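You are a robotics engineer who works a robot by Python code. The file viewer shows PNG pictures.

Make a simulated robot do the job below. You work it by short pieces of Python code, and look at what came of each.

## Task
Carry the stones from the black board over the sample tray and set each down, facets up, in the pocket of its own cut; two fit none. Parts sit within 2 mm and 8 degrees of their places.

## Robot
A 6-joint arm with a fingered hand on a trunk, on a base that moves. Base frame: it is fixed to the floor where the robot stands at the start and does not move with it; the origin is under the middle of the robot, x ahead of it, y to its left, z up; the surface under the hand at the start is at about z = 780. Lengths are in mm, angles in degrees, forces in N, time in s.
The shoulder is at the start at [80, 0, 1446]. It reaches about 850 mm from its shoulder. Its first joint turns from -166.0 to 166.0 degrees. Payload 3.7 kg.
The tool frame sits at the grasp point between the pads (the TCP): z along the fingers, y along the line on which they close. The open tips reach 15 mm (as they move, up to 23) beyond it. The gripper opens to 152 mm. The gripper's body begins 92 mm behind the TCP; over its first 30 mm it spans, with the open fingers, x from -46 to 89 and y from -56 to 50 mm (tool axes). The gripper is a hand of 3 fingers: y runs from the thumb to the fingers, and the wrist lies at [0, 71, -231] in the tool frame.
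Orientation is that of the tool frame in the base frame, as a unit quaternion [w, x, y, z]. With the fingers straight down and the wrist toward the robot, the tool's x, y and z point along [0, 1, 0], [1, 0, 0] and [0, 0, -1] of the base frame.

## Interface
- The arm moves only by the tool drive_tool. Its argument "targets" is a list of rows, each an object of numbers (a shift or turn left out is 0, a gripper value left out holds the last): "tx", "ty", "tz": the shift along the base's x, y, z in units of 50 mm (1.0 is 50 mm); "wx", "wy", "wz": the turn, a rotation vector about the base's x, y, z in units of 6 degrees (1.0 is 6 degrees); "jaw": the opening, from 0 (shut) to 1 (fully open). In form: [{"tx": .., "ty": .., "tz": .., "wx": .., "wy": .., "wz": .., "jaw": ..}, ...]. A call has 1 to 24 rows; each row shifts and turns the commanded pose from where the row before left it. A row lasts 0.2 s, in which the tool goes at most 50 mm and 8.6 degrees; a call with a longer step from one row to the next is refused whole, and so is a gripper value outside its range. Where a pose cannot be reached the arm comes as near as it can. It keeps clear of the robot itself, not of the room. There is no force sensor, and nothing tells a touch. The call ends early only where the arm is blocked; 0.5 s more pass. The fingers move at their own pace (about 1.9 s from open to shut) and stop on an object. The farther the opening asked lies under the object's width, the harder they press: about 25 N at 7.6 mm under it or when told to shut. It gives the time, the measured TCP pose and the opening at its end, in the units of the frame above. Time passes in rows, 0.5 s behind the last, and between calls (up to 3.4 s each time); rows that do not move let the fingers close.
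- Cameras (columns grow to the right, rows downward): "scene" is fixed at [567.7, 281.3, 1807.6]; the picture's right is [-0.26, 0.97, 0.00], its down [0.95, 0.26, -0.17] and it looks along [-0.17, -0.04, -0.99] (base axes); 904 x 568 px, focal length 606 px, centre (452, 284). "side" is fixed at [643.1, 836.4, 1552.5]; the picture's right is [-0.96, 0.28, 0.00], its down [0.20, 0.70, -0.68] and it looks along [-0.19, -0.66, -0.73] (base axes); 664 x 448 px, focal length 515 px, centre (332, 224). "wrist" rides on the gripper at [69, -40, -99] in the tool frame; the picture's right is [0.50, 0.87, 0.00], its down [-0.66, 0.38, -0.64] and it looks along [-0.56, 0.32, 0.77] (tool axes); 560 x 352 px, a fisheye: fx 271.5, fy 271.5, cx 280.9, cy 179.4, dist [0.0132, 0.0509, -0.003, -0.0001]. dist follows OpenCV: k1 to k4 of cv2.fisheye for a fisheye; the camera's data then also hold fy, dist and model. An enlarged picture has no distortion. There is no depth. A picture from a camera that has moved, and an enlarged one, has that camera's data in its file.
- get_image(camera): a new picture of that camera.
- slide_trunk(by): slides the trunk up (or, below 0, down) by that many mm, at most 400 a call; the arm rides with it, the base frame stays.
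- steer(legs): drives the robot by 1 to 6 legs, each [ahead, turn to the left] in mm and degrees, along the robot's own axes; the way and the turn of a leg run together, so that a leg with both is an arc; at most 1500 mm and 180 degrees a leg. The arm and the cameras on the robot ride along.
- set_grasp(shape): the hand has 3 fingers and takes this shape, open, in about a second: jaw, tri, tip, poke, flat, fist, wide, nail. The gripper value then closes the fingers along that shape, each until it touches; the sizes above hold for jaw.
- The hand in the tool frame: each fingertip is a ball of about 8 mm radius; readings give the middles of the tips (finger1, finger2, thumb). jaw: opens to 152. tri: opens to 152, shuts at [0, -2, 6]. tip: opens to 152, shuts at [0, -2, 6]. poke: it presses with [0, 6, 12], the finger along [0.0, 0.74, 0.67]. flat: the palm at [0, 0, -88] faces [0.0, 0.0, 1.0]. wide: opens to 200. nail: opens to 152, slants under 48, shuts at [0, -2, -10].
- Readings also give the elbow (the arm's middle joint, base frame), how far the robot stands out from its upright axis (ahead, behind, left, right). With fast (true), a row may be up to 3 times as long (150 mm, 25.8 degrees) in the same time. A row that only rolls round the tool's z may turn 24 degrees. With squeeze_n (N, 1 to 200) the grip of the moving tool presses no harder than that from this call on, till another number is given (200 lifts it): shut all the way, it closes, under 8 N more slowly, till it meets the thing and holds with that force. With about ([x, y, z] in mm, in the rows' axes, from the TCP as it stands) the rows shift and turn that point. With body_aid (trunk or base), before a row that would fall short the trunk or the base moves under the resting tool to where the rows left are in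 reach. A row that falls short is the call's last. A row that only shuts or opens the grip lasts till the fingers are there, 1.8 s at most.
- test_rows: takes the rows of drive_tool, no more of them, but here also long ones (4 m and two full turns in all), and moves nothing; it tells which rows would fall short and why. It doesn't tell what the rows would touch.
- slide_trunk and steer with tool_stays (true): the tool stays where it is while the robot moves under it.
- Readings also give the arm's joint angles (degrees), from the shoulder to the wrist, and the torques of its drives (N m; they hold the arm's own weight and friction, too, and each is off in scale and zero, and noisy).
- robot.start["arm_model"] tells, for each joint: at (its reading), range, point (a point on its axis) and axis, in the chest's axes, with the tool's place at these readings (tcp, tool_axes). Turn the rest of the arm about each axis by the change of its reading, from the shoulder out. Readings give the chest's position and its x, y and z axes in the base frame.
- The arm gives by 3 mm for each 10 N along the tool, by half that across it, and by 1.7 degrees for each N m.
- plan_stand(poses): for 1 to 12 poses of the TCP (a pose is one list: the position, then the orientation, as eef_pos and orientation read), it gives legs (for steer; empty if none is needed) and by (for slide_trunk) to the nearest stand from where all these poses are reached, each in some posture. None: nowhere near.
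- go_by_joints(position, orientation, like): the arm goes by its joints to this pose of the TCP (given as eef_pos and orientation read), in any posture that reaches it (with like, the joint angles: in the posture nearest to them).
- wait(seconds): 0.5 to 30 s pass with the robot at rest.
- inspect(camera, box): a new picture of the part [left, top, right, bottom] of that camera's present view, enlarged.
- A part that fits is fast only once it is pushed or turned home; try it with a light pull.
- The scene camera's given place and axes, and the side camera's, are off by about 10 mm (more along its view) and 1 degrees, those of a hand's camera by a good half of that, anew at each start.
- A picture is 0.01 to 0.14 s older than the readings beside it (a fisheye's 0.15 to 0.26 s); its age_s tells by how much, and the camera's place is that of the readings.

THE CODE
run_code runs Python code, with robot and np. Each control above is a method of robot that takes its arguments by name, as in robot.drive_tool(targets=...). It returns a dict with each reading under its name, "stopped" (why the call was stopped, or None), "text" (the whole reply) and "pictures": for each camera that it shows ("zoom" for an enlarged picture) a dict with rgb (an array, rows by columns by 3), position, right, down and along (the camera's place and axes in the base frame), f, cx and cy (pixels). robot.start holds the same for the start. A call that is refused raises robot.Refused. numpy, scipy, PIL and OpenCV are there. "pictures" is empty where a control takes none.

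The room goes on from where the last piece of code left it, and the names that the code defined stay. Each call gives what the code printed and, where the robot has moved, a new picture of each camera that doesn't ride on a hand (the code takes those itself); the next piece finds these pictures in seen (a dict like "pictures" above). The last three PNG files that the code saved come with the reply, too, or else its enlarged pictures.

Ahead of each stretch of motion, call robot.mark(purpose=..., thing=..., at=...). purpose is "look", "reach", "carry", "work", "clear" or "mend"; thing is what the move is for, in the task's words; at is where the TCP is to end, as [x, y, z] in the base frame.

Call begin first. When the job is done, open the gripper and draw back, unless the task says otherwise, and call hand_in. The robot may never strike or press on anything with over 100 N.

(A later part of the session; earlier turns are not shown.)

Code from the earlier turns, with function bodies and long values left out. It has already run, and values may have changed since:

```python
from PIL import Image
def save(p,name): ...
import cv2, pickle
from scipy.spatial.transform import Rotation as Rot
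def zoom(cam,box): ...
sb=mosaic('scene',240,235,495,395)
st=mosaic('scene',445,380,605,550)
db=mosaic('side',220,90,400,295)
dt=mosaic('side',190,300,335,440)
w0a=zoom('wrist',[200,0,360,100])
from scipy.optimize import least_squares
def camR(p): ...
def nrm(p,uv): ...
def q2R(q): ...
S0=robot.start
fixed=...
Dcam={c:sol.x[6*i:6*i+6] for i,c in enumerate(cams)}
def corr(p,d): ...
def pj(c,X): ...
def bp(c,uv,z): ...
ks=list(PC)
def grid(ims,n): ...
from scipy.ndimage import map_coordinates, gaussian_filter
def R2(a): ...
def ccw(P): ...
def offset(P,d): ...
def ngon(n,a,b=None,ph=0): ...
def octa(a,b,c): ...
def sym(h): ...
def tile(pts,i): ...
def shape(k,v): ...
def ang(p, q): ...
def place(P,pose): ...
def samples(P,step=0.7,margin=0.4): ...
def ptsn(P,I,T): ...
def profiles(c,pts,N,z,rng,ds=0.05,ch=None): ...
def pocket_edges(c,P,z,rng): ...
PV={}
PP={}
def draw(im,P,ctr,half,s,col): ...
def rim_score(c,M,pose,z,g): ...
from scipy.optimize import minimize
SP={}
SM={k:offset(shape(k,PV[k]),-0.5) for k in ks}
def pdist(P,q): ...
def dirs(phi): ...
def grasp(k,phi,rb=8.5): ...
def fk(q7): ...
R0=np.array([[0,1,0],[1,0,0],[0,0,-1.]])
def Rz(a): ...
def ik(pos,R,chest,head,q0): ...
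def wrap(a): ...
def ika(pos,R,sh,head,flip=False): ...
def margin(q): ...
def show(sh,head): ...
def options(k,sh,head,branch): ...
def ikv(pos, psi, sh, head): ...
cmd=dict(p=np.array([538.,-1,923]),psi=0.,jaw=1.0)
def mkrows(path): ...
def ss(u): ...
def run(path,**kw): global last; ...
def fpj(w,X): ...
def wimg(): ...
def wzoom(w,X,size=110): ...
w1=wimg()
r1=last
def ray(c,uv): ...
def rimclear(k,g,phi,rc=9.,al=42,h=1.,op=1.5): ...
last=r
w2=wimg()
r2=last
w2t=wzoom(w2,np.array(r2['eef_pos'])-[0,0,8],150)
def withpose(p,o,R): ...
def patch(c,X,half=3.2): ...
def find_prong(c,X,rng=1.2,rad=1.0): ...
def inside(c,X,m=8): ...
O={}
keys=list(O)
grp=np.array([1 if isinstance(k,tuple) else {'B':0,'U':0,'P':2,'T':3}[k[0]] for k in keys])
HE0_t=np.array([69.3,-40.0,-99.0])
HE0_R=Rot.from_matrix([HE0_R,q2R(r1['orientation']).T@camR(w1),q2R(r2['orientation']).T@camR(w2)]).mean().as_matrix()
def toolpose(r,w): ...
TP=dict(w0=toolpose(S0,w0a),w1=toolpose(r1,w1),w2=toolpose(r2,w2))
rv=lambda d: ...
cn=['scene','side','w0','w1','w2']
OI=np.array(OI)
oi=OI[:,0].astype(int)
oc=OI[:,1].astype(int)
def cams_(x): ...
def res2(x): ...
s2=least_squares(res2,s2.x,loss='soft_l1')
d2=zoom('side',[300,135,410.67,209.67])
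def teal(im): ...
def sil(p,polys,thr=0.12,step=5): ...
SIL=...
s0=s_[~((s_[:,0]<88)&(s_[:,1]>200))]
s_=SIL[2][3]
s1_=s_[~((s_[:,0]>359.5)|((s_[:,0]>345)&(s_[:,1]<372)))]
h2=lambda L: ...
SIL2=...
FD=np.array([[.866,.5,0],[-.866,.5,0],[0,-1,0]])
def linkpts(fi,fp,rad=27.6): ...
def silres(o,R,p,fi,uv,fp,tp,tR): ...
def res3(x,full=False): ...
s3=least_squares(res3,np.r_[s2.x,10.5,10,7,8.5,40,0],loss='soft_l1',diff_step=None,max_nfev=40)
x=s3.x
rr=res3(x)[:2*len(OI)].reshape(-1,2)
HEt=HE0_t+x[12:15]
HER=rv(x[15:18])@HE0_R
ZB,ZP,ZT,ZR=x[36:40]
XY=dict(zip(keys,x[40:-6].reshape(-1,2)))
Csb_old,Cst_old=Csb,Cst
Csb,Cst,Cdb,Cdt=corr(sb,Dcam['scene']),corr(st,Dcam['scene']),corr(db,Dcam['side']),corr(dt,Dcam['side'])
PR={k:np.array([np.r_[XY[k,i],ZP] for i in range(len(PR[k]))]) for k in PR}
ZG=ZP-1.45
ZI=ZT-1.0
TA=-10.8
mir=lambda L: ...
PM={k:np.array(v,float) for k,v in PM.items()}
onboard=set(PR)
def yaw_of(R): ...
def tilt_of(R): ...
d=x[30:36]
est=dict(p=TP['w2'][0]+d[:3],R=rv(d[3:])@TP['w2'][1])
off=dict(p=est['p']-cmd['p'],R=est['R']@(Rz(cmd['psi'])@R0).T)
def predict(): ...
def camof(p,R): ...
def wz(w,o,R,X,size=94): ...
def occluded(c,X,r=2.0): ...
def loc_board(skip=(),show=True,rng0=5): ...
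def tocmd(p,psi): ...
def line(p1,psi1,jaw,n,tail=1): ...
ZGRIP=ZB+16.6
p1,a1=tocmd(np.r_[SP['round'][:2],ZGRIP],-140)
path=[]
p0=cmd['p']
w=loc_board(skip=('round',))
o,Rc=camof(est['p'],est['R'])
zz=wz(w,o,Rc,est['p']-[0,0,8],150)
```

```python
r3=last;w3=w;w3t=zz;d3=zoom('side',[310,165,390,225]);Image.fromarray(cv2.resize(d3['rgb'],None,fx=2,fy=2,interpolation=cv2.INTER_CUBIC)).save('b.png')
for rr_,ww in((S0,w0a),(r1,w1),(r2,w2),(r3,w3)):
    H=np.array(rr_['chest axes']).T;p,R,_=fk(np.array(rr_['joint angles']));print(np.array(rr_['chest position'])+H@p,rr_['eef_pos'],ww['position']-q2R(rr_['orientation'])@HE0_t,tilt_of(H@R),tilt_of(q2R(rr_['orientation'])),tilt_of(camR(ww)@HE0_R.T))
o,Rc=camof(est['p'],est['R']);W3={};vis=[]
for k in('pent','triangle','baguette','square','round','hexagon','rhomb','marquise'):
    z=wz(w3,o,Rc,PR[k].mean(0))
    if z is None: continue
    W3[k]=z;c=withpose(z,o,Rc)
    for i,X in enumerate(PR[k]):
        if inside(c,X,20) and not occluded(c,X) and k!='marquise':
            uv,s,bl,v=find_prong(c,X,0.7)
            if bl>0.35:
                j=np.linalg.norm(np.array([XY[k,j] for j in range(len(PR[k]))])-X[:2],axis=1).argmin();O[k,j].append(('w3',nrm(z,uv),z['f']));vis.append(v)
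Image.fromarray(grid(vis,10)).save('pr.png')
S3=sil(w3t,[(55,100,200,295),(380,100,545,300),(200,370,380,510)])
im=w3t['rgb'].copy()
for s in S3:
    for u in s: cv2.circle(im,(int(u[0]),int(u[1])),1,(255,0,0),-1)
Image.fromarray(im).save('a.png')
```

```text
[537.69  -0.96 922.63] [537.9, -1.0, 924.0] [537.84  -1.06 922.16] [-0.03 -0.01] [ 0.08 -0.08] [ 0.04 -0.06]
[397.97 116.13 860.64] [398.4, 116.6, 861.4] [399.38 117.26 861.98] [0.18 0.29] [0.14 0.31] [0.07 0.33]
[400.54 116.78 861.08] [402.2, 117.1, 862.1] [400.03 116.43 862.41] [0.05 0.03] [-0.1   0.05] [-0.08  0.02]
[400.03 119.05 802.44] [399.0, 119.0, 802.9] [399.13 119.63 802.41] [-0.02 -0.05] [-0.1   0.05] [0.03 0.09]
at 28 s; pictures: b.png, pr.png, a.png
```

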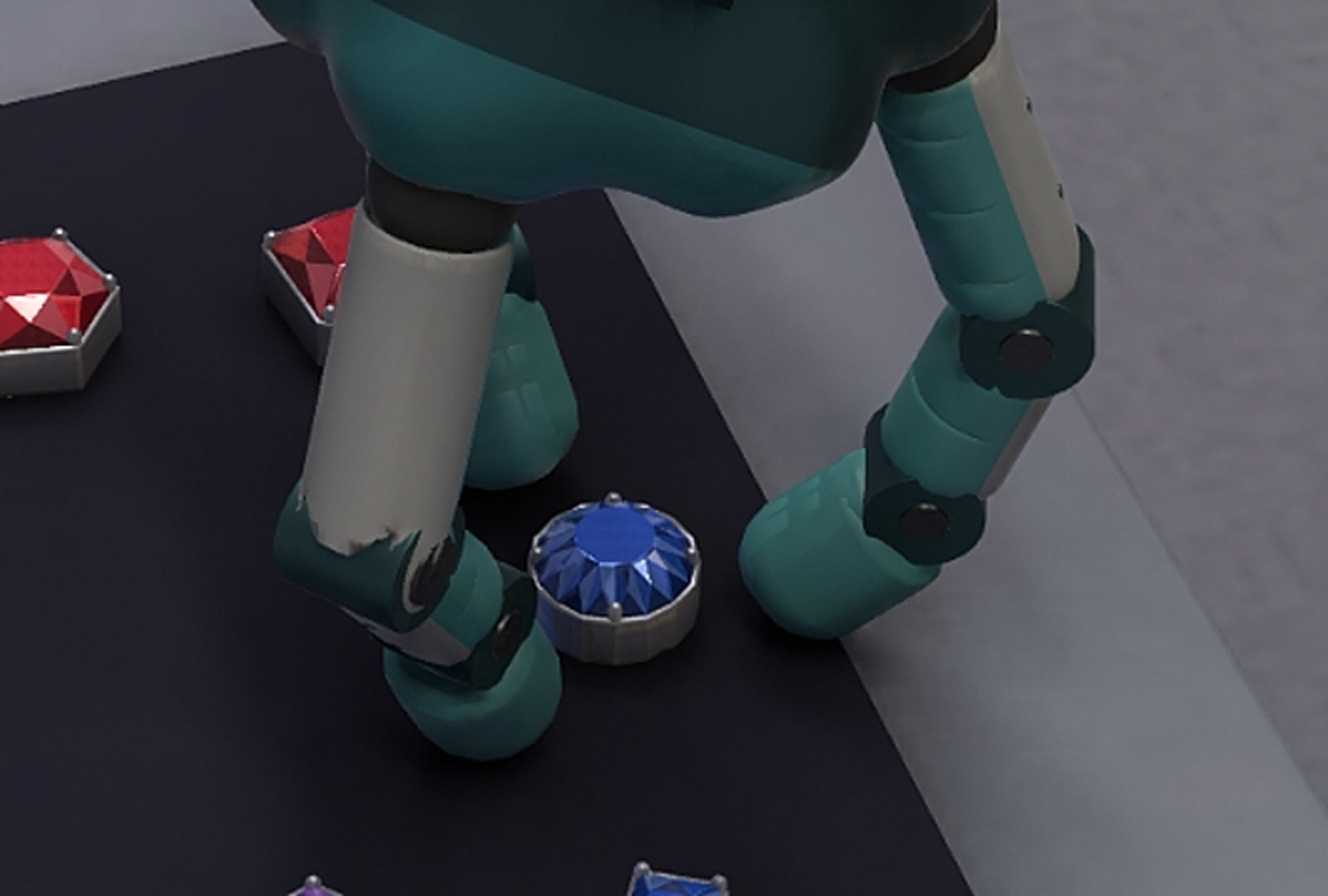

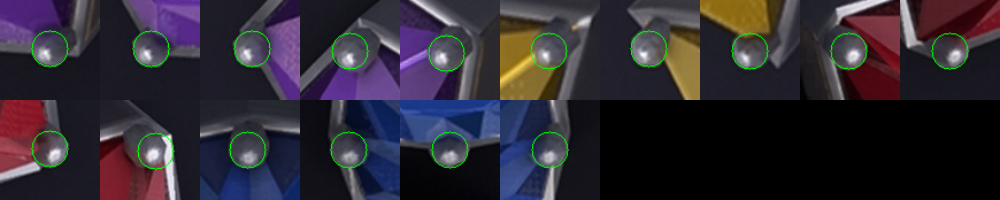

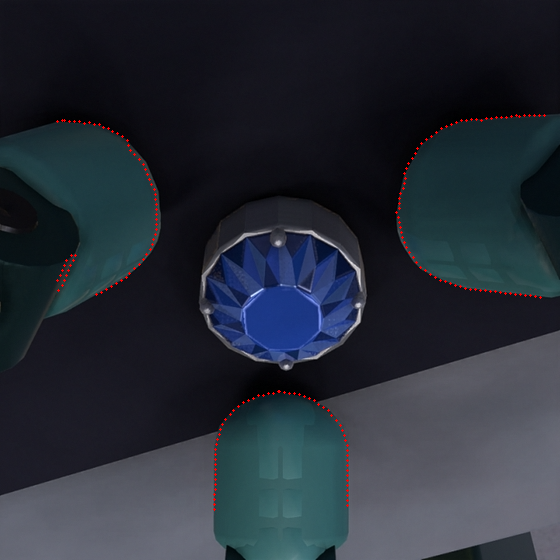

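```python
def fkpose(r):
    H=np.array(r['chest axes']).T;p,R,_=fk(np.array(r['joint angles']));U,_,Vt=np.linalg.svd(H@R);return np.array(r['chest position'])+H@p,U@Vt
def toolpose(r,w):
    pf,Rf=fkpose(r);R=Rot.from_matrix([q2R(r['orientation']),camR(w)@HE0_R.T,Rf]).mean().as_matrix()
    return (np.array(r['eef_pos'])+w['position']-R@HE0_t+2*pf)/4,R
TP=dict(w0=toolpose(S0,w0a),w1=toolpose(r1,w1),w2=toolpose(r2,w2),w3=toolpose(r3,w3))
cn=['scene','side','w0','w1','w2','w3']
OI=np.array([(ki,cn.index(c),u[0],u[1],f) for ki,k in enumerate(keys) for c,u,f in O[k]]);oi=OI[:,0].astype(int);oc=OI[:,1].astype(int)
SILS=[(c,p,fi,uv,'w2') for c,p,fi,uv in SIL2]+[
('side',d3,1,h2([(825,470),(795,488),(762,510),(743,540),(739,570),(752,597),(778,622),(812,638),(835,639),(862,625),(900,601)]),'w3'),
('side',d3,2,h2([(397,708),(420,734),(450,754),(488,760),(522,751),(549,726),(561,695)]),'w3'),
('side',d3,0,h2([(562,355),(574,395),(578,425),(565,456),(545,479),(515,488),(490,490)]),'w3')]
def unpack(x):
    C=[(sb['position']+x[0:3],rv(x[3:6])@camR(sb)),(db['position']+x[6:9],rv(x[9:12])@camR(db))];T={}
    t=HE0_t+x[12:15];Rh=rv(x[15:18])@HE0_R
    for j,n_ in enumerate(cn[2:]):
        d=x[18+6*j:24+6*j];p,R=TP[n_];R=rv(d[3:])@R;p=p+d[:3]+(np.r_[x[42:44],0] if j>=2 else 0);T[n_]=(p,R);C.append((p+R@t,R@Rh))
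    return C,T
def res4(x,full=False):
    fp=x[-6:];C,T=unpack(x);zg=x[44:48];X=np.c_[x[48:-6].reshape(-1,2),zg[grp]]
    o=np.array([c[0] for c in C])[oc];R=np.array([c[1] for c in C])[oc];v=np.einsum('ni,nij->nj',X[oi]-o,R)
    e=(v[:,:2]/v[:,2:]-OI[:,2:4]);sig=np.maximum(0.15/v[:,2],0.7/OI[:,4]);r=list((e/sig[:,None]).ravel())
    for c,p,uv,Xf in fixed:
        o,R=C[cn.index(c)];v=(Xf-o)@R;r+=list((v[:2]/v[2]-nrm(p,uv))*v[2]/2.5)
    sr=[]
    for c,p,fi,uv,wn in SILS:
        o,R=C[cn.index(c)];sr.append(silres(o,R,p,fi,uv,fp,*T[wn]));r+=list(sr[-1]/0.4)
    if full: return sr
    sg=np.r_[[8,8,10,.8,.8,.8]*2,[4,4,4,.5,.5,.5],[.5,.5,.5,.15,.15,.15],[4,4,2,.5,.5,3],[.4,.4,.35,.1,.1,.15]*2,[4,4]]
    return np.r_[r,x[:44]/sg,(fp-[10.5,10,7,8.5,40,0])/[1,1,2,.5,5,1]]
nobs=2*len(OI)
def rho(z):
    out=np.array([z,np.ones_like(z),np.zeros_like(z)]);t=1+z[:nobs];out[0,:nobs]=np.log(t);out[1,:nobs]=1/t;out[2,:nobs]=-1/t**2;return out
x0=np.r_[s3.x[:36],np.zeros(8),s3.x[36:]]
s4=least_squares(res4,x0,loss='soft_l1',max_nfev=25);s4=least_squares(res4,s4.x,loss=rho,max_nfev=60);x=s4.x
print(x[:42].reshape(7,6),x[42:48],x[-6:],s4.cost);rr=res4(x)[:nobs].reshape(-1,2)
for j,c in enumerate(cn): print(c,np.median(np.abs(rr[oc==j])).round(2),(oc==j).sum())
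print([(float(s.mean().round(2)),float(s.std().round(2))) for s in res4(x,True)])
C,T=unpack(x);XYn=dict(zip(keys,x[48:-6].reshape(-1,2)))
print('lowest visual',linkpts(0,x[-6:])[:,2].max()+x[-4],'tool over board',T['w3'][0][2]-x[44],'scale',np.linalg.norm(XYn['B1']-XYn['B3'])/np.linalg.norm(XY['B1']-XY['B3']))
print(T['w3'][0],np.mean([XYn['round',i] for i in range(4)],0),[np.linalg.norm(XYn[a]-XYn[b]).round(1) for a,b in(('B1','B2'),('B2','B3'),('B3','B4'),('B4','B1'),('T1','T2'),('T2','T3'))])
```

```text
[[ -3.2   -5.45  14.35   0.26   0.54   0.03]
 [ -2.63  -8.54 -12.06   0.22  -0.18  -0.44]
 [ -3.48   3.98  -3.2    0.18  -0.41   0.48]
 [ -0.46   0.26  -0.31   0.05   0.06   0.01]
 [  4.99  -2.98   0.04   0.11  -0.31   2.45]
 [ -0.41  -0.28  -0.4    0.09   0.02   0.17]
 [  0.42   0.28   0.54   0.12  -0.18   0.07]] [  0.95   0.01 785.88 797.2  797.33 808.43] [10.29 10.42  9.11  7.54 40.38  0.95] 159.18750321027142
scene 0.31 71
side 0.4 71
w0 0.25 17
w1 0.17 19
w2 0.23 16
w3 0.32 16
[(0.05, 0.38), (-0.09, 0.26), (0.04, 0.21), (0.37, 0.43), (-0.42, 0.68), (-0.07, 0.15), (0.16, 0.5), (-0.3, 0.65), (0.04, 0.15)]
lowest visual 15.182740871814925 tool over board 17.21489544304734 scale 1.0066328080711884
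[400.92 119.49 803.09] [399.42 119.57] [np.float64(296.7), np.float64(177.3), np.float64(296.7), np.float64(177.9), np.float64(179.4), np.float64(179.5)]
at 28 s; pictures: none, as the robot has not moved
```

```python
old=dict(Csb=Csb,Cst=Cst,ZP=ZP,ZI=ZI)
FP=x[-6:].copy();HEt=HE0_t+x[12:15];HER=rv(x[15:18])@HE0_R;ZB,ZP,ZT,ZR=x[44:48];XY=XYn
Dcam['scene']=x[0:6].copy();Dcam['side']=x[6:12].copy()
Csb,Cst,Cdb,Cdt=corr(sb,Dcam['scene']),corr(st,Dcam['scene']),corr(db,Dcam['side']),corr(dt,Dcam['side'])
ZG=ZP-1.45;ZI=ZT-1.0;HP=ZP-ZB;HG=ZG-ZB;SCL=1.0066
for k in ks:
    for P_,Cn,Co,zn,zo in((PP,Cst,old['Cst'],ZI,old['ZI']),(SP,Csb,old['Csb'],ZP,old['ZP'])):
        q=bp(Cn,pj(Co,np.c_[place(np.array([[0,0],[10,0.]]),P_[k]),[zo,zo]]),zn);d_=q[1]-q[0]
        P_[k]=np.r_[q[0,:2],np.degrees(np.arctan2(d_[1],d_[0]))]
    PV[k]=PV[k]*SCL;PM[k]=PM[k]*SCL;SM[k]=offset(shape(k,PV[k]),-0.5);PR[k]=np.c_[place(PM[k],SP[k]),np.full(len(PM[k]),ZP)]
    print(k,SP[k],PP[k])
for k in('pent','rhomb'): PR[k]=np.array([np.r_[XY[k,i],ZP] for i in range(len(PR[k]))])
TC=PP['round'][:2];TA=PP['triangle'][2]
est['p'],est['R']=T['w3'];off['p']=est['p']-cmd['p'];off['R']=est['R']@(Rz(cmd['psi'])@R0).T
w=loc_board(show=False,rng0=1)
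p1=cmd['p']+np.r_[SP['round'][:2]-est['p'][:2],-0.4]
robot.mark(purpose='reach',thing='round stone',at=[float(v) for v in p1])
run([(p1,cmd['psi'],0.25),(p1,cmd['psi'],0.0),(p1,cmd['psi'],0.0)],squeeze_n=6)
w=loc_board(skip=('round',),show=False,rng0=2)
o,Rc=camof(est['p'],est['R']);zz=wz(w,o,Rc,est['p']-[0,0,8],110);save(zz,'a.png')
save(zoom('side',[310,165,390,225]),'b.png')
```

```text
oval [518.41  87.88  52.49] [572.16 382.91 -40.9 ]
baguette [416.07 190.84  59.93] [582.62 437.37  79.1 ]
pear [ 525.73   37.24 -111.45] [592.67 491.52  34.1 ]
emerald [521.24 154.54 -46.62] [626.59 372.45  19.1 ]
round [399.43 119.55 -17.13] [637.07 426.93  11.6 ]
hexagon [463.19  44.54  -9.52] [647.55 481.39  79.1 ]
triangle [446.84 245.49 -93.04] [681.07 361.98 -10.9 ]
marquise [404.74 252.43  21.56] [691.4  416.43 -10.9 ]
square [416.42  51.38   9.16] [702.05 470.94  34.1 ]
board fix: ['marquise', 'pent', 'triangle', 'round', 'baguette', 'square'] n 17 med err 0.05 p90 0.14 corr [ 0.14 -0.09  0.24  0.02  0.23  0.07] tool [401.07 119.4  803.33] yaw -139.62 tilt [0.11 0.08] off [ 1.86 -0.54 -0.21]
t 29.0 stopped None pos [396.9, 118.4, 802.6] dpos [-0.67 -1.69 -0.54] drot [0.  0.  0.2] grip 19.3 tips [[16.2, 10.1, 6.4], [-14.2, 9.2, 5.9], [0.0, -16.2, 6.8]] chest [154.9, 255.4, 1444.9]
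board fix: ['marquise', 'pent', 'triangle', 'baguette', 'square'] n 15 med err 0.06 p90 0.34 corr [-0.47  0.17  0.6  -0.   -0.07  0.01] tool [398.95 119.71 803.53] yaw -139.61 tilt [0.11 0.01] off [ 1.38 -0.38  0.39]
at 29 s; pictures: scene, side, a.png, b.png
```

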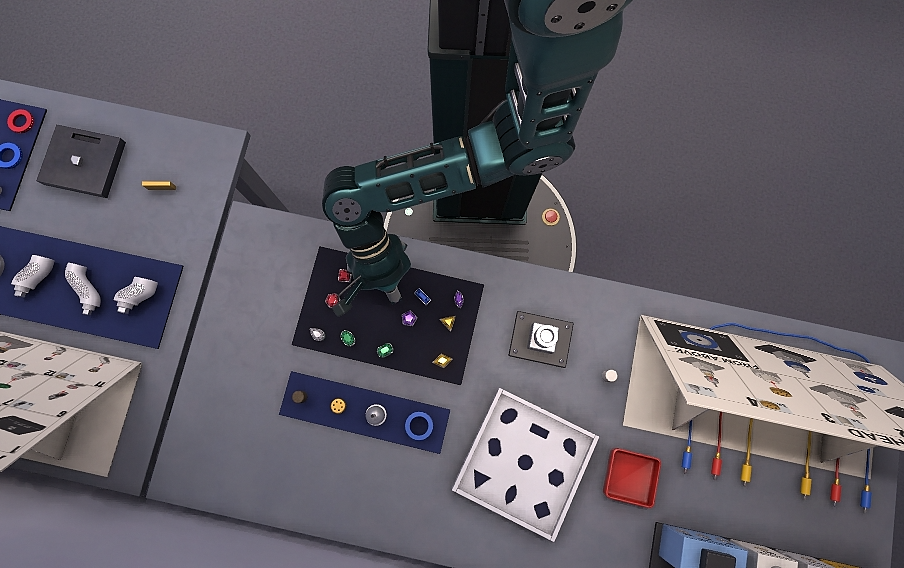

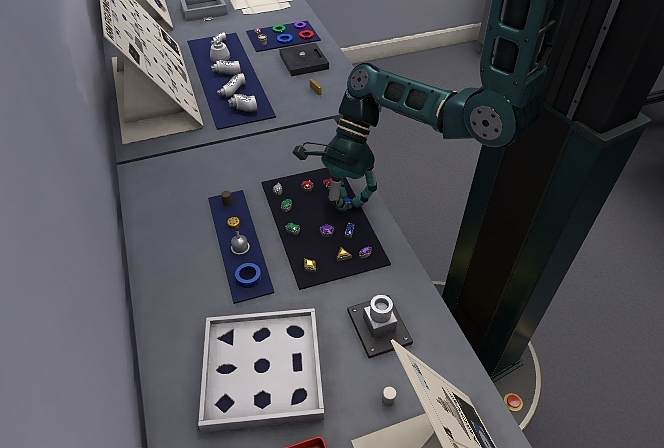

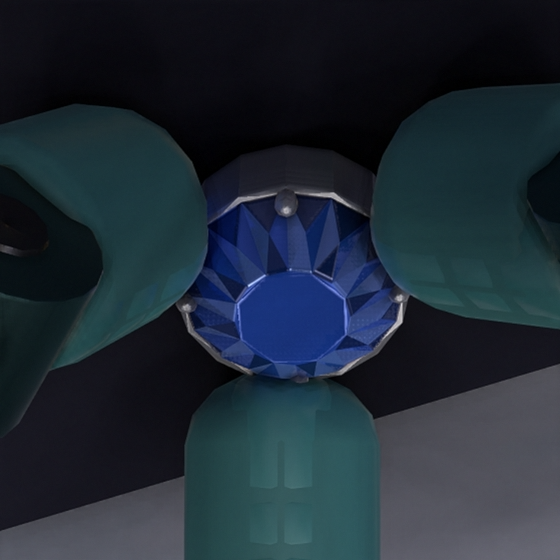

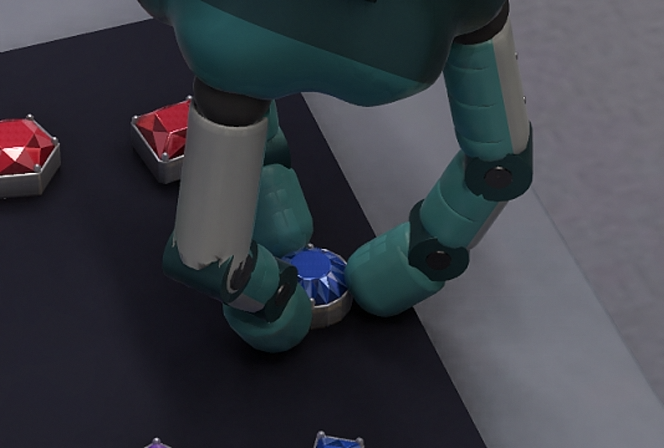

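```python
w4t=zz;print(last['text'])
def finger_sil(p,tips):
    c=withpose(p,HEt,HER);t=teal(p['rgb']);m=((t>0.12)&(p['rgb'][...,2]<1.3*p['rgb'][...,1].astype(float)+3)&(p['rgb'][...,2]>0.75*p['rgb'][...,1].astype(float))).astype(np.uint8)
    m=cv2.morphologyEx(m,cv2.MORPH_OPEN,np.ones((3,3),np.uint8));cs,_=cv2.findContours(m,cv2.RETR_LIST,cv2.CHAIN_APPROX_NONE)
    return np.vstack([c_[:,0] for c_ in cs if len(c_)>100]).astype(float)[::6]
Pq=finger_sil(w4t,None)
sel=[Pq[(Pq[:,0]>365)&(Pq[:,0]<540)&(Pq[:,1]<330)],Pq[(Pq[:,1]>365)&(Pq[:,1]<520)&(Pq[:,0]>170)&(Pq[:,0]<400)],Pq[(Pq[:,0]>105)&(Pq[:,0]<220)&(Pq[:,1]<350)]]
for fi in range(3):
    def f(v):
        fp=FP.copy();fp[4]=v[3];return np.r_[silres(HEt,HER,w4t,fi,sel[fi],fp,FD[fi]*(v[0]-27.6)+np.cross([0,0,1],FD[fi])*v[1]+[0,0,v[2]],np.eye(3))/0.3,v[1]/0.7,v[2]/0.7,(v[3]-45)/3]
    so=least_squares(f,[18,0,0,45],loss='soft_l1');print(fi,so.x,np.std(so.fun).round(2))
im=w4t['rgb'].copy();c=withpose(w4t,*camof(est['p'],est['R']))
def overlay(im,c,k,pose,zb,Rl=None):
    for z,col in((HG,(0,255,255)),(0,(255,255,0))):
        uv=pj(c,np.c_[place(SM[k],pose),np.full(len(SM[k]),zb+z)]);cv2.polylines(im,[np.round(uv*16).astype(np.int32)],True,col,1,cv2.LINE_AA,4)
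    for u in pj(c,np.c_[place(PM[k],pose),np.full(len(PM[k]),zb+HP)]): cv2.circle(im,(int(u[0]),int(u[1])),3,(255,0,0),1)
    return im
Image.fromarray(cv2.resize(overlay(im,c,'round',SP['round'],ZB),None,fx=1.5,fy=1.5)).save('a.png')
```

```text
t: 29.0
eef_pos: [396.9, 118.4, 802.6]
orientation: [0.0, 0.907, -0.421, 0.0]
grip_width: 19.3
shape: jaw
fingertips: [[16.2, 10.1, 6.4], [-14.2, 9.2, 5.9], [0.0, -16.2, 6.8]]
joint angles: [74.1, -10.3, 0.0, 92.6, 39.1, -91.2, 76.5]
joint torques: [-0.59, 3.54, -1.43, 4.31, 0.4, 0.16, 0.11]
elbow: [219.1, 298.3, 1103.8]
joints allow a turn about the tool's z of: [80.0, -50.0]
trunk travel left (down, up): [-806.0, 34.0]
robot x, y, heading: [153.6, 255.3, 13.0]
stands out: [300.0, 268.0, 304.0, 304.0]
chest position: [154.9, 255.4, 1444.9]
chest axes: [[0.9741, 0.2262, 0.0], [-0.2262, 0.9741, 0.0001], [0.0, -0.0001, 1.0]]
0 [20.27 -1.1  -1.41 45.26] 0.55
1 [17.18 -0.11 -2.19 50.94] 1.78
2 [18.05  1.21 -2.67 44.88] 0.94
at 29 s; pictures: a.png
```

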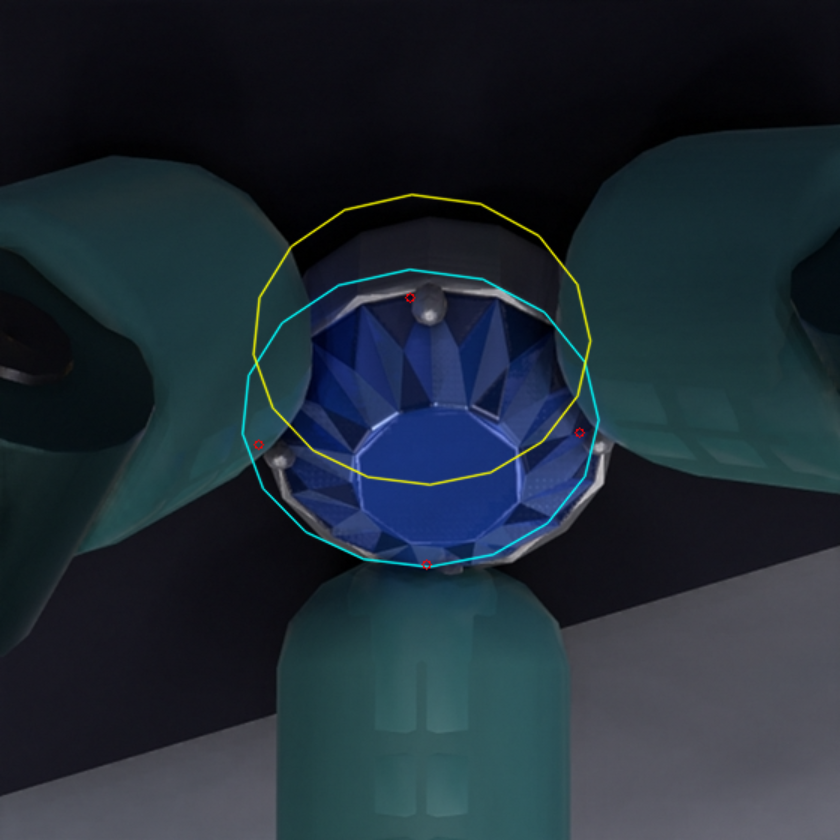

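```python
p0=cmd['p'].copy()
robot.mark(purpose='carry',thing='round stone',at=[float(v) for v in p0+[0,0,26]])
run([(p0+[0,0,z],cmd['psi'],0.0) for z in(4,12,20,26,26)])
w=loc_board(skip=('round',),show=False,rng0=2)
o,Rc=camof(est['p'],est['R']);zz=wz(w,o,Rc,est['p']-[0,0,8],94);save(zz,'a.png')
save(zoom('side',[315,160,385,215]),'b.png')
```

```text
t 30.5 stopped None pos [398.3, 118.6, 827.5] dpos [ 0.73 -1.49 -1.64] drot [0.  0.  0.2] grip 5.9 tips [[9.5, 6.2, 6.8], [-10.7, 6.4, 6.3], [0.1, -10.7, 5.7]] chest [154.9, 255.5, 1444.9]
board fix: ['marquise', 'pent', 'rhomb', 'triangle', 'baguette', 'square'] n 20 med err 0.07 p90 0.29 corr [-0.11 -0.65 -0.97  0.05 -0.2  -0.01] tool [398.85 119.06 828.56] yaw -139.62 tilt [ 0.16 -0.19] off [ 1.28 -1.03 -0.58]
at 30 s; pictures: scene, side, a.png, b.png
```

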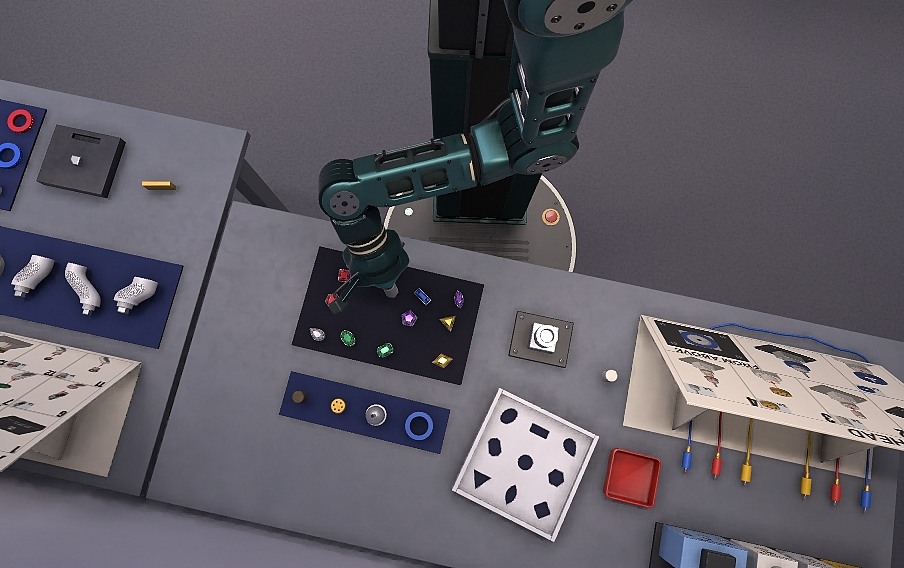

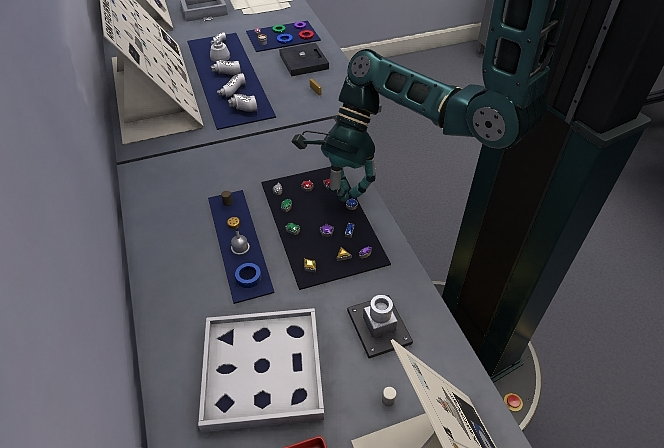

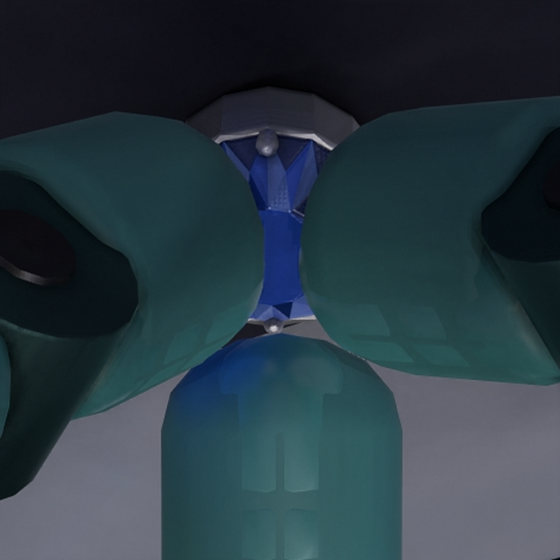

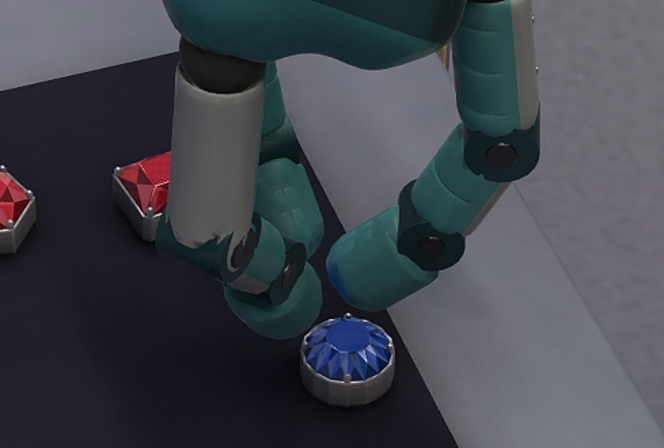

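```python
def fit_stone_fixed(k,guess,zb,views,rng=3,yawr=10):
    gs=[]
    for c in views:
        g=c['rgb'].min(2).astype(np.float32);s=c['f']/np.linalg.norm(np.r_[guess[:2],zb]-c['o']);gs.append(cv2.GaussianBlur(g,(0,0),0.35*s)-cv2.GaussianBlur(g,(0,0),1.0*s))
    cand=np.array([(dx,dy,da) for dx in np.arange(-rng,rng+.01,.25) for dy in np.arange(-rng,rng+.01,.25) for da in np.arange(-yawr,yawr+.1,1.5)])
    a=np.radians(guess[2]+cand[:,2])[:,None];P=PM[k];X=np.stack([guess[0]+cand[:,:1]+np.cos(a)*P[:,0]-np.sin(a)*P[:,1],guess[1]+cand[:,1:2]+np.sin(a)*P[:,0]+np.cos(a)*P[:,1],np.full((len(cand),len(P)),zb+HP)],-1)
    s=0
    for c,g in zip(views,gs):
        uv=pj(c,X);s=s+np.sqrt(np.clip(map_coordinates(g,[uv[...,1],uv[...,0]],order=1),0,50)).sum(1)
    pose=guess+cand[s.argmax()];ob=[]
    for c in views:
        for i,q in enumerate(place(P,pose)):
            X=np.r_[q,zb+HP]
            if inside(c,X) and not occluded(c,X,1.3):
                uv,s_,bl,v=find_prong(c,X,0.6,0.8 if k=='pear' else 1.0)
                if bl>0.3: ob.append((i,bp(c,uv,zb+HP)[:2]))
    so=least_squares(lambda p:np.array([place(P,p)[i]-q for i,q in ob]).ravel(),pose,loss='cauchy',f_scale=.2)
    return so.x,len(ob),np.abs(so.fun).max()
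dd=zoom('side',[315,160,425.67,234.67]);cd=corr(dd,Dcam['side'])
pz=zoom('side',[315,160,385,215]);g0=bp(corr(pz,Dcam['side']),(348,350),ZP);print(g0)
pose,n_,e_=fit_stone_fixed('round',np.r_[g0[:2],-17],ZB,[cd],3,45);print(pose,n_,e_)
Image.fromarray(cv2.resize(overlay(dd['rgb'].copy(),cd,'round',pose,ZB)[130:330,100:350],None,fx=4,fy=4,interpolation=cv2.INTER_CUBIC)).save('a.png')
print(XY['B1'],XY['B2'])
```

```text
[389.72 124.94 797.2 ]
[388.89 123.   -17.2 ] 4 1.300589096626382
[375.61  -8.73] [366.58 287.82]
at 30 s; pictures: a.png
```

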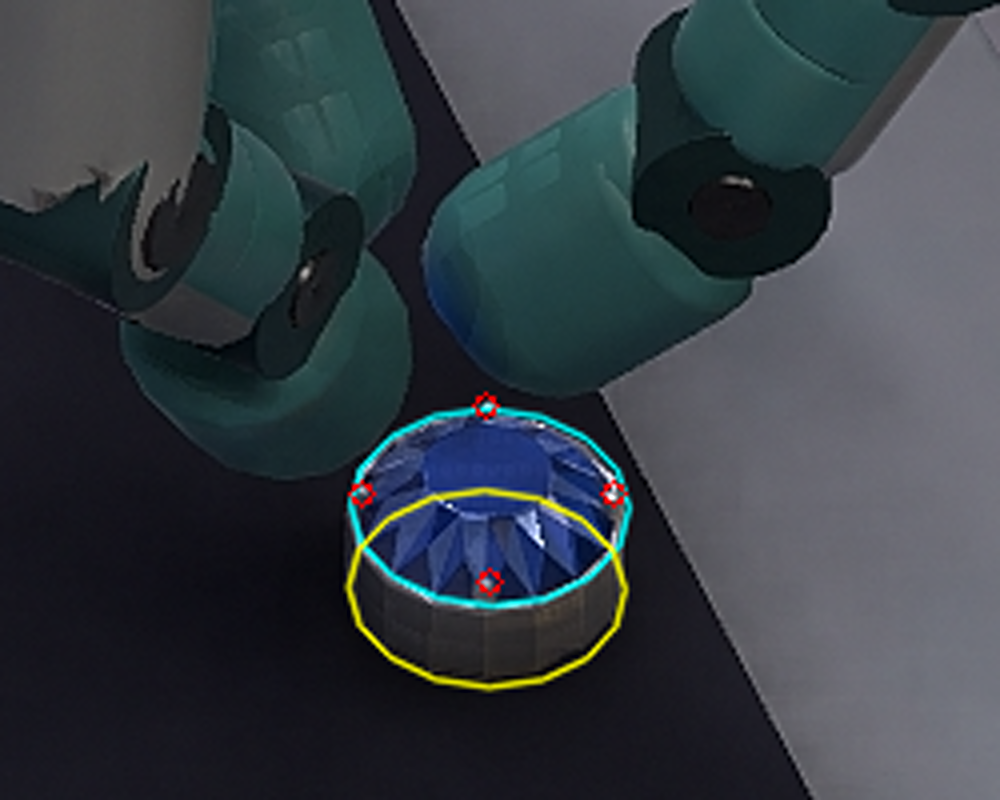

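```python
SP['round']=np.array([388.7,123.4,-17.2]);PR['round']=np.c_[place(PM['round'],SP['round']),np.full(4,ZP)]
off['p']=np.array([1.4,-0.6,-0.1])
p1,a1=tocmd(np.r_[SP['round'][:2],ZB+14.0],-172);p0=cmd['p'].copy();a0=cmd['psi'];path=[]
for i in range(1,10):
    s=ss(i/6);path.append((np.r_[(p0+s*(p1-p0))[:2],p0[2]+ss((i-4)/5)*(p1-p0)[2]],a0+s*(a1-a0),0.25))
path.append(path[-1])
robot.mark(purpose='mend',thing='round stone',at=[float(v) for v in p1])
run(path);print(last['joint torques'],fkpose(last)[0]-cmd['p'])
w=loc_board(skip=('round',),show=False,rng0=3)
o,Rc=camof(est['p'],est['R']);zz=wz(w,o,Rc,est['p']-[0,0,8],130);c=withpose(zz,o,Rc)
pose,n_,e_=fit_stone_fixed('round',SP['round'],ZB,[c],2,10);print(pose,n_,e_,'tool over board',est['p'][2]-ZB)
Image.fromarray(overlay(zz['rgb'].copy(),c,'round',pose,ZB)).save('a.png')
save(zoom('side',[315,170,385,225]),'b.png')
```

```text
t 32.8 stopped None pos [387.4, 123.8, 801.2] dpos [ 0.1  -0.2   1.22] drot [ 0.09 -0.08  0.08] grip 37.9 tips [[22.8, 13.1, 6.1], [-24.0, 14.3, 6.0], [-0.6, -27.7, 6.2]] chest [154.5, 255.8, 1444.9]
[-0.47, 2.45, -1.38, 3.55, 0.33, 0.45, -0.07] [-0.08  0.51 -0.01]
board fix: ['marquise', 'pent', 'rhomb', 'emerald', 'triangle', 'baguette'] n 14 med err 0.13 p90 0.32 corr [ 0.23  0.46  0.93  0.16 -0.06 -0.2 ] tool [388.93 123.86 800.81] yaw -172.20 tilt [ 0.32 -0.25] off [ 1.63 -0.14  0.83]
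[389.57 123.75 -18.79] 4 0.11334630563864323 tool over board 14.931260358327108
at 33 s; pictures: scene, side, a.png, b.png
```

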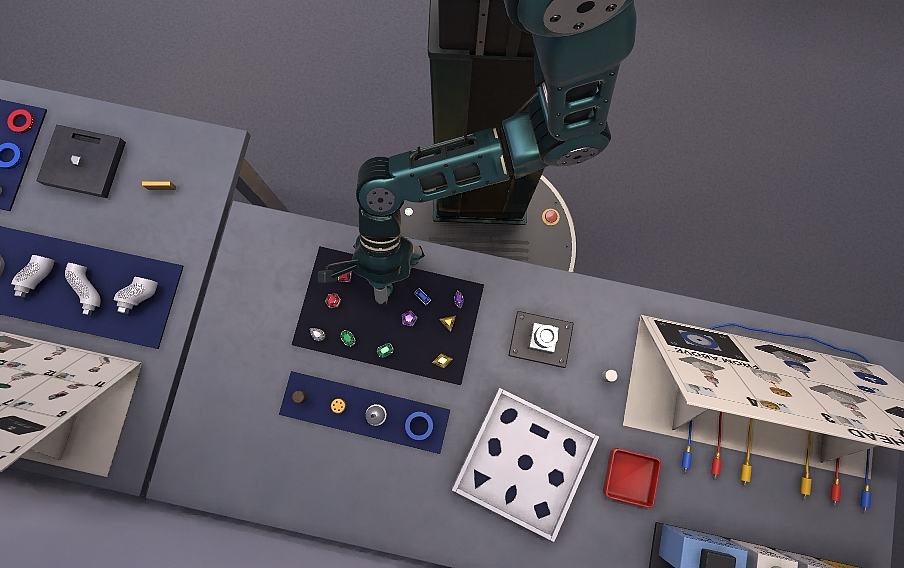

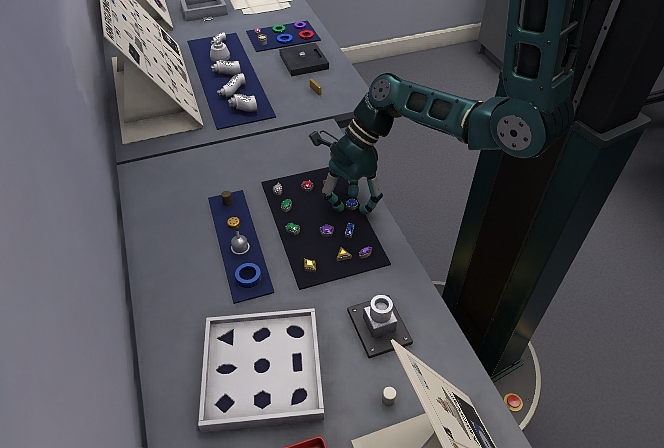

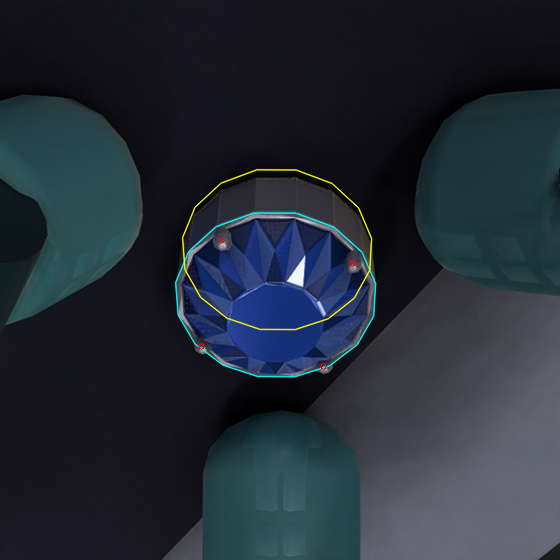

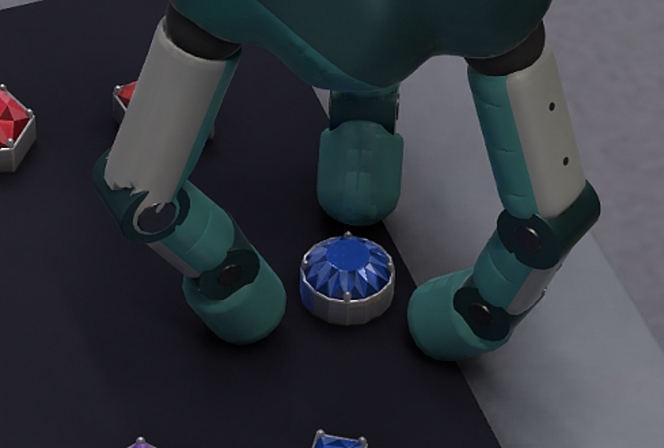

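```python
robot.mark(purpose='mend',thing='round stone',at=[float(v) for v in cmd['p']])
p1=cmd['p'].copy()
run([(p1,cmd['psi'],0.0),(p1,cmd['psi'],0.0)],squeeze_n=5);print(last['joint torques'],fkpose(last)[0]-cmd['p'])
w=loc_board(skip=('round',),show=False,rng0=1)
o,Rc=camof(est['p'],est['R']);zz=wz(w,o,Rc,est['p']-[0,0,8],110);c=withpose(zz,o,Rc)
pose,n_,e_=fit_stone_fixed('round',pose,ZB,[c],3,10);print(pose,n_,e_,'tool over board',est['p'][2]-ZB)
Image.fromarray(overlay(zz['rgb'].copy(),c,'round',pose,ZB)).save('a.png')
save(zoom('side',[315,170,385,225]),'b.png')
```

```text
t 33.7 stopped None pos [388.3, 122.4, 801.2] dpos [ 1.   -1.6   1.22] drot [-0.25  0.06  0.08] grip 19.2 tips [[17.8, 10.7, 7.2], [-18.6, 11.0, 6.3], [0.1, -17.2, 7.5]] chest [154.4, 255.5, 1444.9]
[-1.11, 1.17, -1.41, 3.4, 0.52, 0.13, 0.26] [-0.32 -1.06  0.73]
board fix: ['marquise', 'pent', 'rhomb', 'emerald', 'triangle', 'baguette'] n 15 med err 0.10 p90 0.39 corr [-0.26 -1.83  0.26 -0.21  0.03  0.  ] tool [388.68 122.03 801.08] yaw -172.19 tilt [ 0.11 -0.22] off [ 1.38 -1.97  1.1 ]
[388.08 123.45 -19.92] 4 0.12328701594975655 tool over board 15.195397931663706
at 34 s; pictures: scene, side, a.png, b.png
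```

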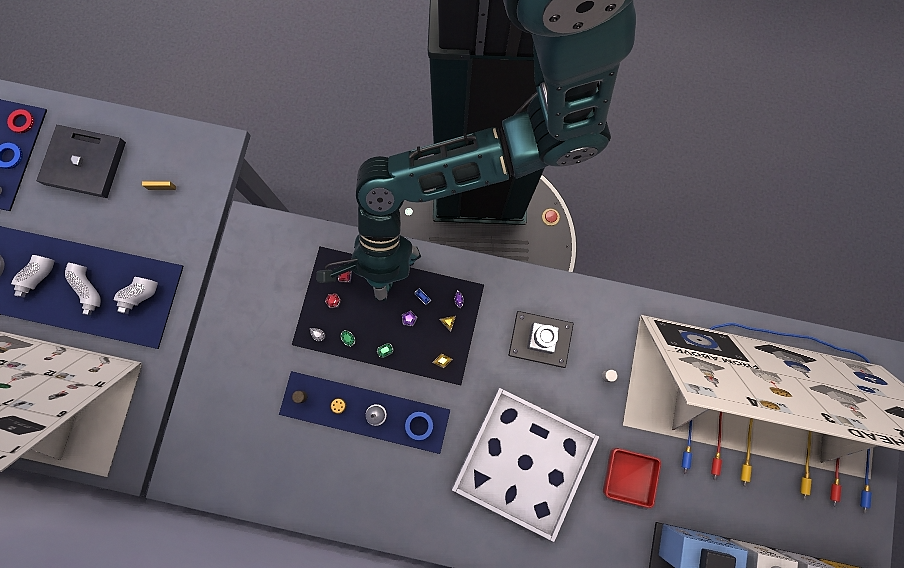

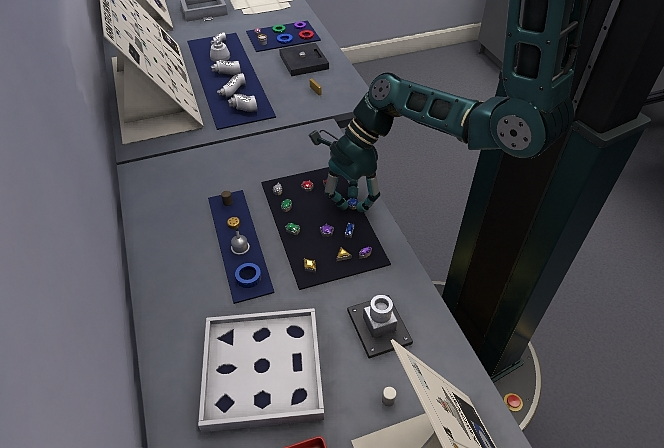

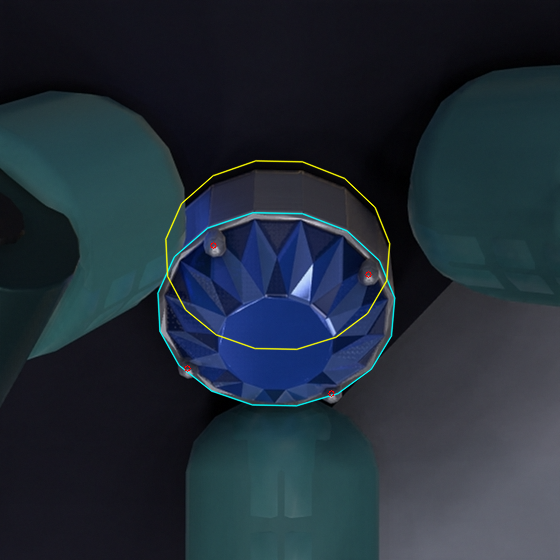

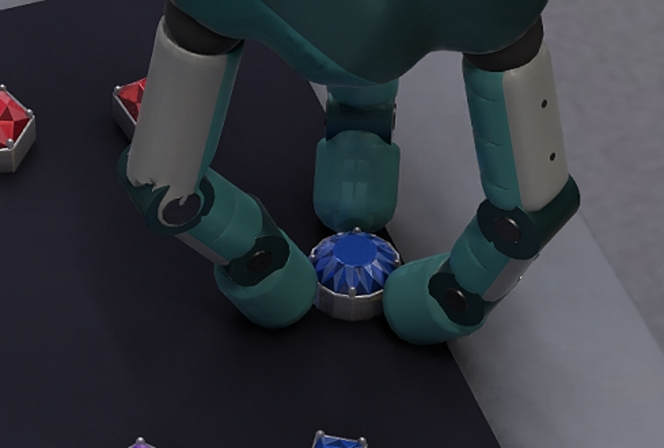

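```python
p1=cmd['p']+[0,0,0.7]
run([(p1,cmd['psi'],0.0),(p1,cmd['psi'],0.0)]);print(last['joint torques'],fkpose(last)[0]-cmd['p'],np.linalg.norm(np.array(last['fingertips'])[:,:2],axis=1))
w=loc_board(skip=('round',),show=False,rng0=2)
o,Rc=camof(est['p'],est['R']);zz=wz(w,o,Rc,est['p']-[0,0,8],110);c=withpose(zz,o,Rc)
pose,n_,e_=fit_stone_fixed('round',pose,ZB,[c],3,10);print(pose,n_,e_,'tool over board',est['p'][2]-ZB)
Image.fromarray(overlay(zz['rgb'].copy(),c,'round',pose,ZB)).save('a.png')
save(zoom('side',[315,170,385,225]),'b.png')
```

```text
t 34.3 stopped None pos [387.9, 123.5, 800.7] dpos [ 0.6  -0.5   0.02] drot [-0.08 -0.09  0.24] grip 18.5 tips [[16.0, 9.2, 6.0], [-17.2, 9.4, 6.0], [-0.7, -15.5, 5.8]] chest [154.8, 255.6, 1444.9]
[-0.24, 2.0, -1.41, 3.94, 0.4, 0.11, 0.13] [ 0.25 -1.36  0.05] [18.46 19.6  15.52]
board fix: ['marquise', 'pent', 'rhomb', 'emerald', 'triangle', 'baguette'] n 13 med err 0.09 p90 0.29 corr [ 0.12  0.14 -0.43 -0.    0.09  0.15] tool [388.8  122.17 801.35] yaw -172.04 tilt [ 0.11 -0.13] off [ 1.5  -1.83  0.67]
[387.15 122.7  -22.67] 3 0.09472510564771142 tool over board 15.469148194521608
at 34 s; pictures: scene, side, a.png, b.png
```

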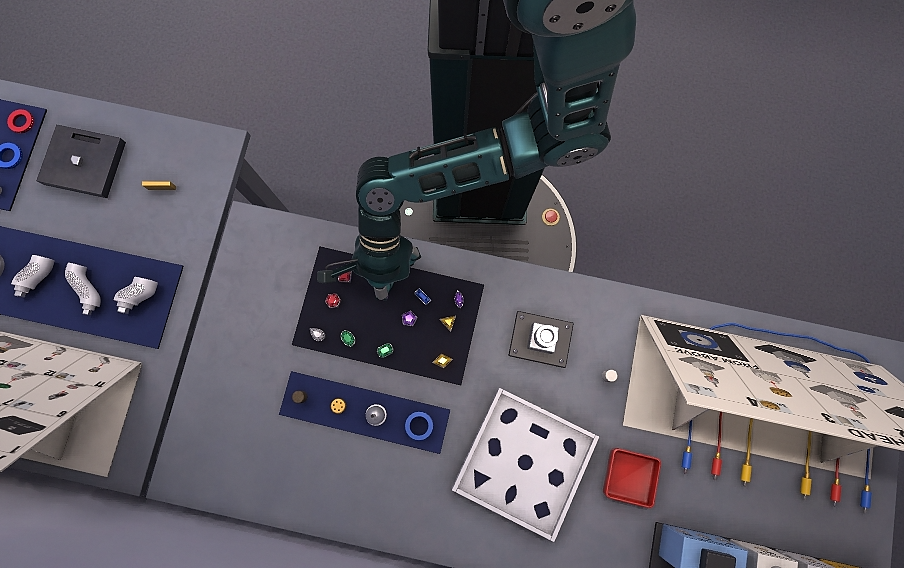

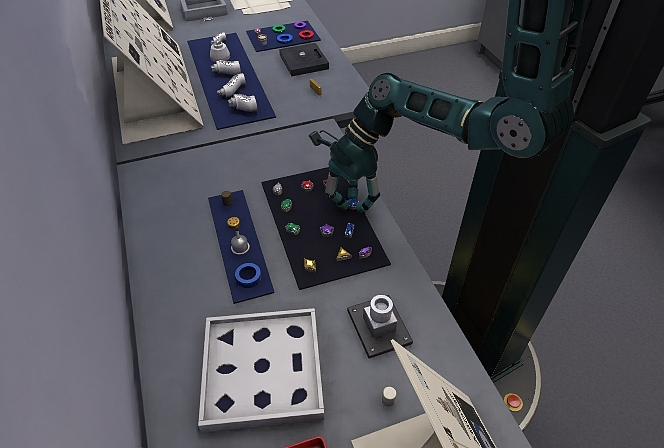

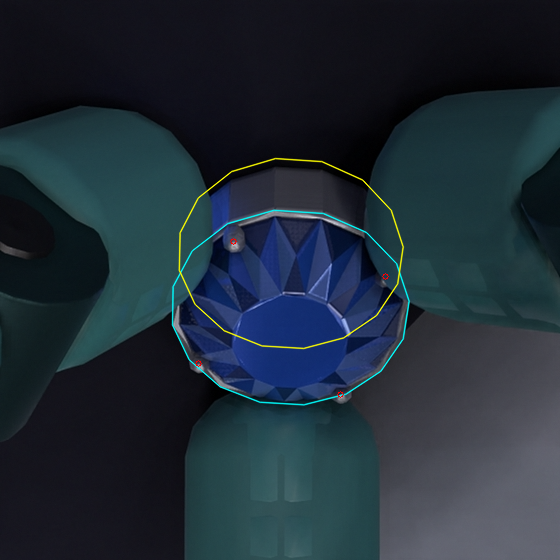

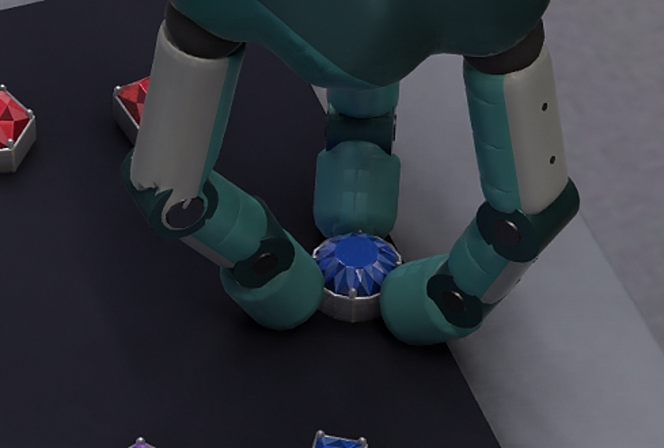

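```python
p0=cmd['p'].copy()
robot.mark(purpose='carry',thing='round stone',at=[float(v) for v in p0+[0,0,22]])
run([(p0+[0,0,z],cmd['psi'],0.0) for z in(3,9,16,22,22)]);print(np.linalg.norm(np.array(last['fingertips'])[:,:2],axis=1))
w=loc_board(skip=('round',),show=False,rng0=3)
o,Rc=camof(est['p'],est['R']);zz=wz(w,o,Rc,est['p']-[0,0,8],110);save(zz,'a.png')
save(zoom('side',[315,165,385,220]),'b.png')
```

```text
t 35.8 stopped None pos [387.6, 123.2, 822.3] dpos [ 0.3  -0.8  -0.38] drot [0.16 0.01 0.24] grip 16.8 tips [[16.1, 9.3, 6.9], [-17.2, 9.7, 7.3], [-0.7, -15.5, 5.8]] chest [154.9, 255.5, 1444.9]
[18.59 19.75 15.52]
board fix: ['marquise', 'pent', 'rhomb', 'emerald', 'triangle', 'baguette'] n 11 med err 0.11 p90 0.36 corr [-0.69  1.15 -0.28  0.17 -0.03  0.05] tool [388.11 123.32 823.07] yaw -171.99 tilt [ 0.28 -0.16] off [ 0.81 -0.68  0.39]
at 36 s; pictures: scene, side, a.png, b.png
```

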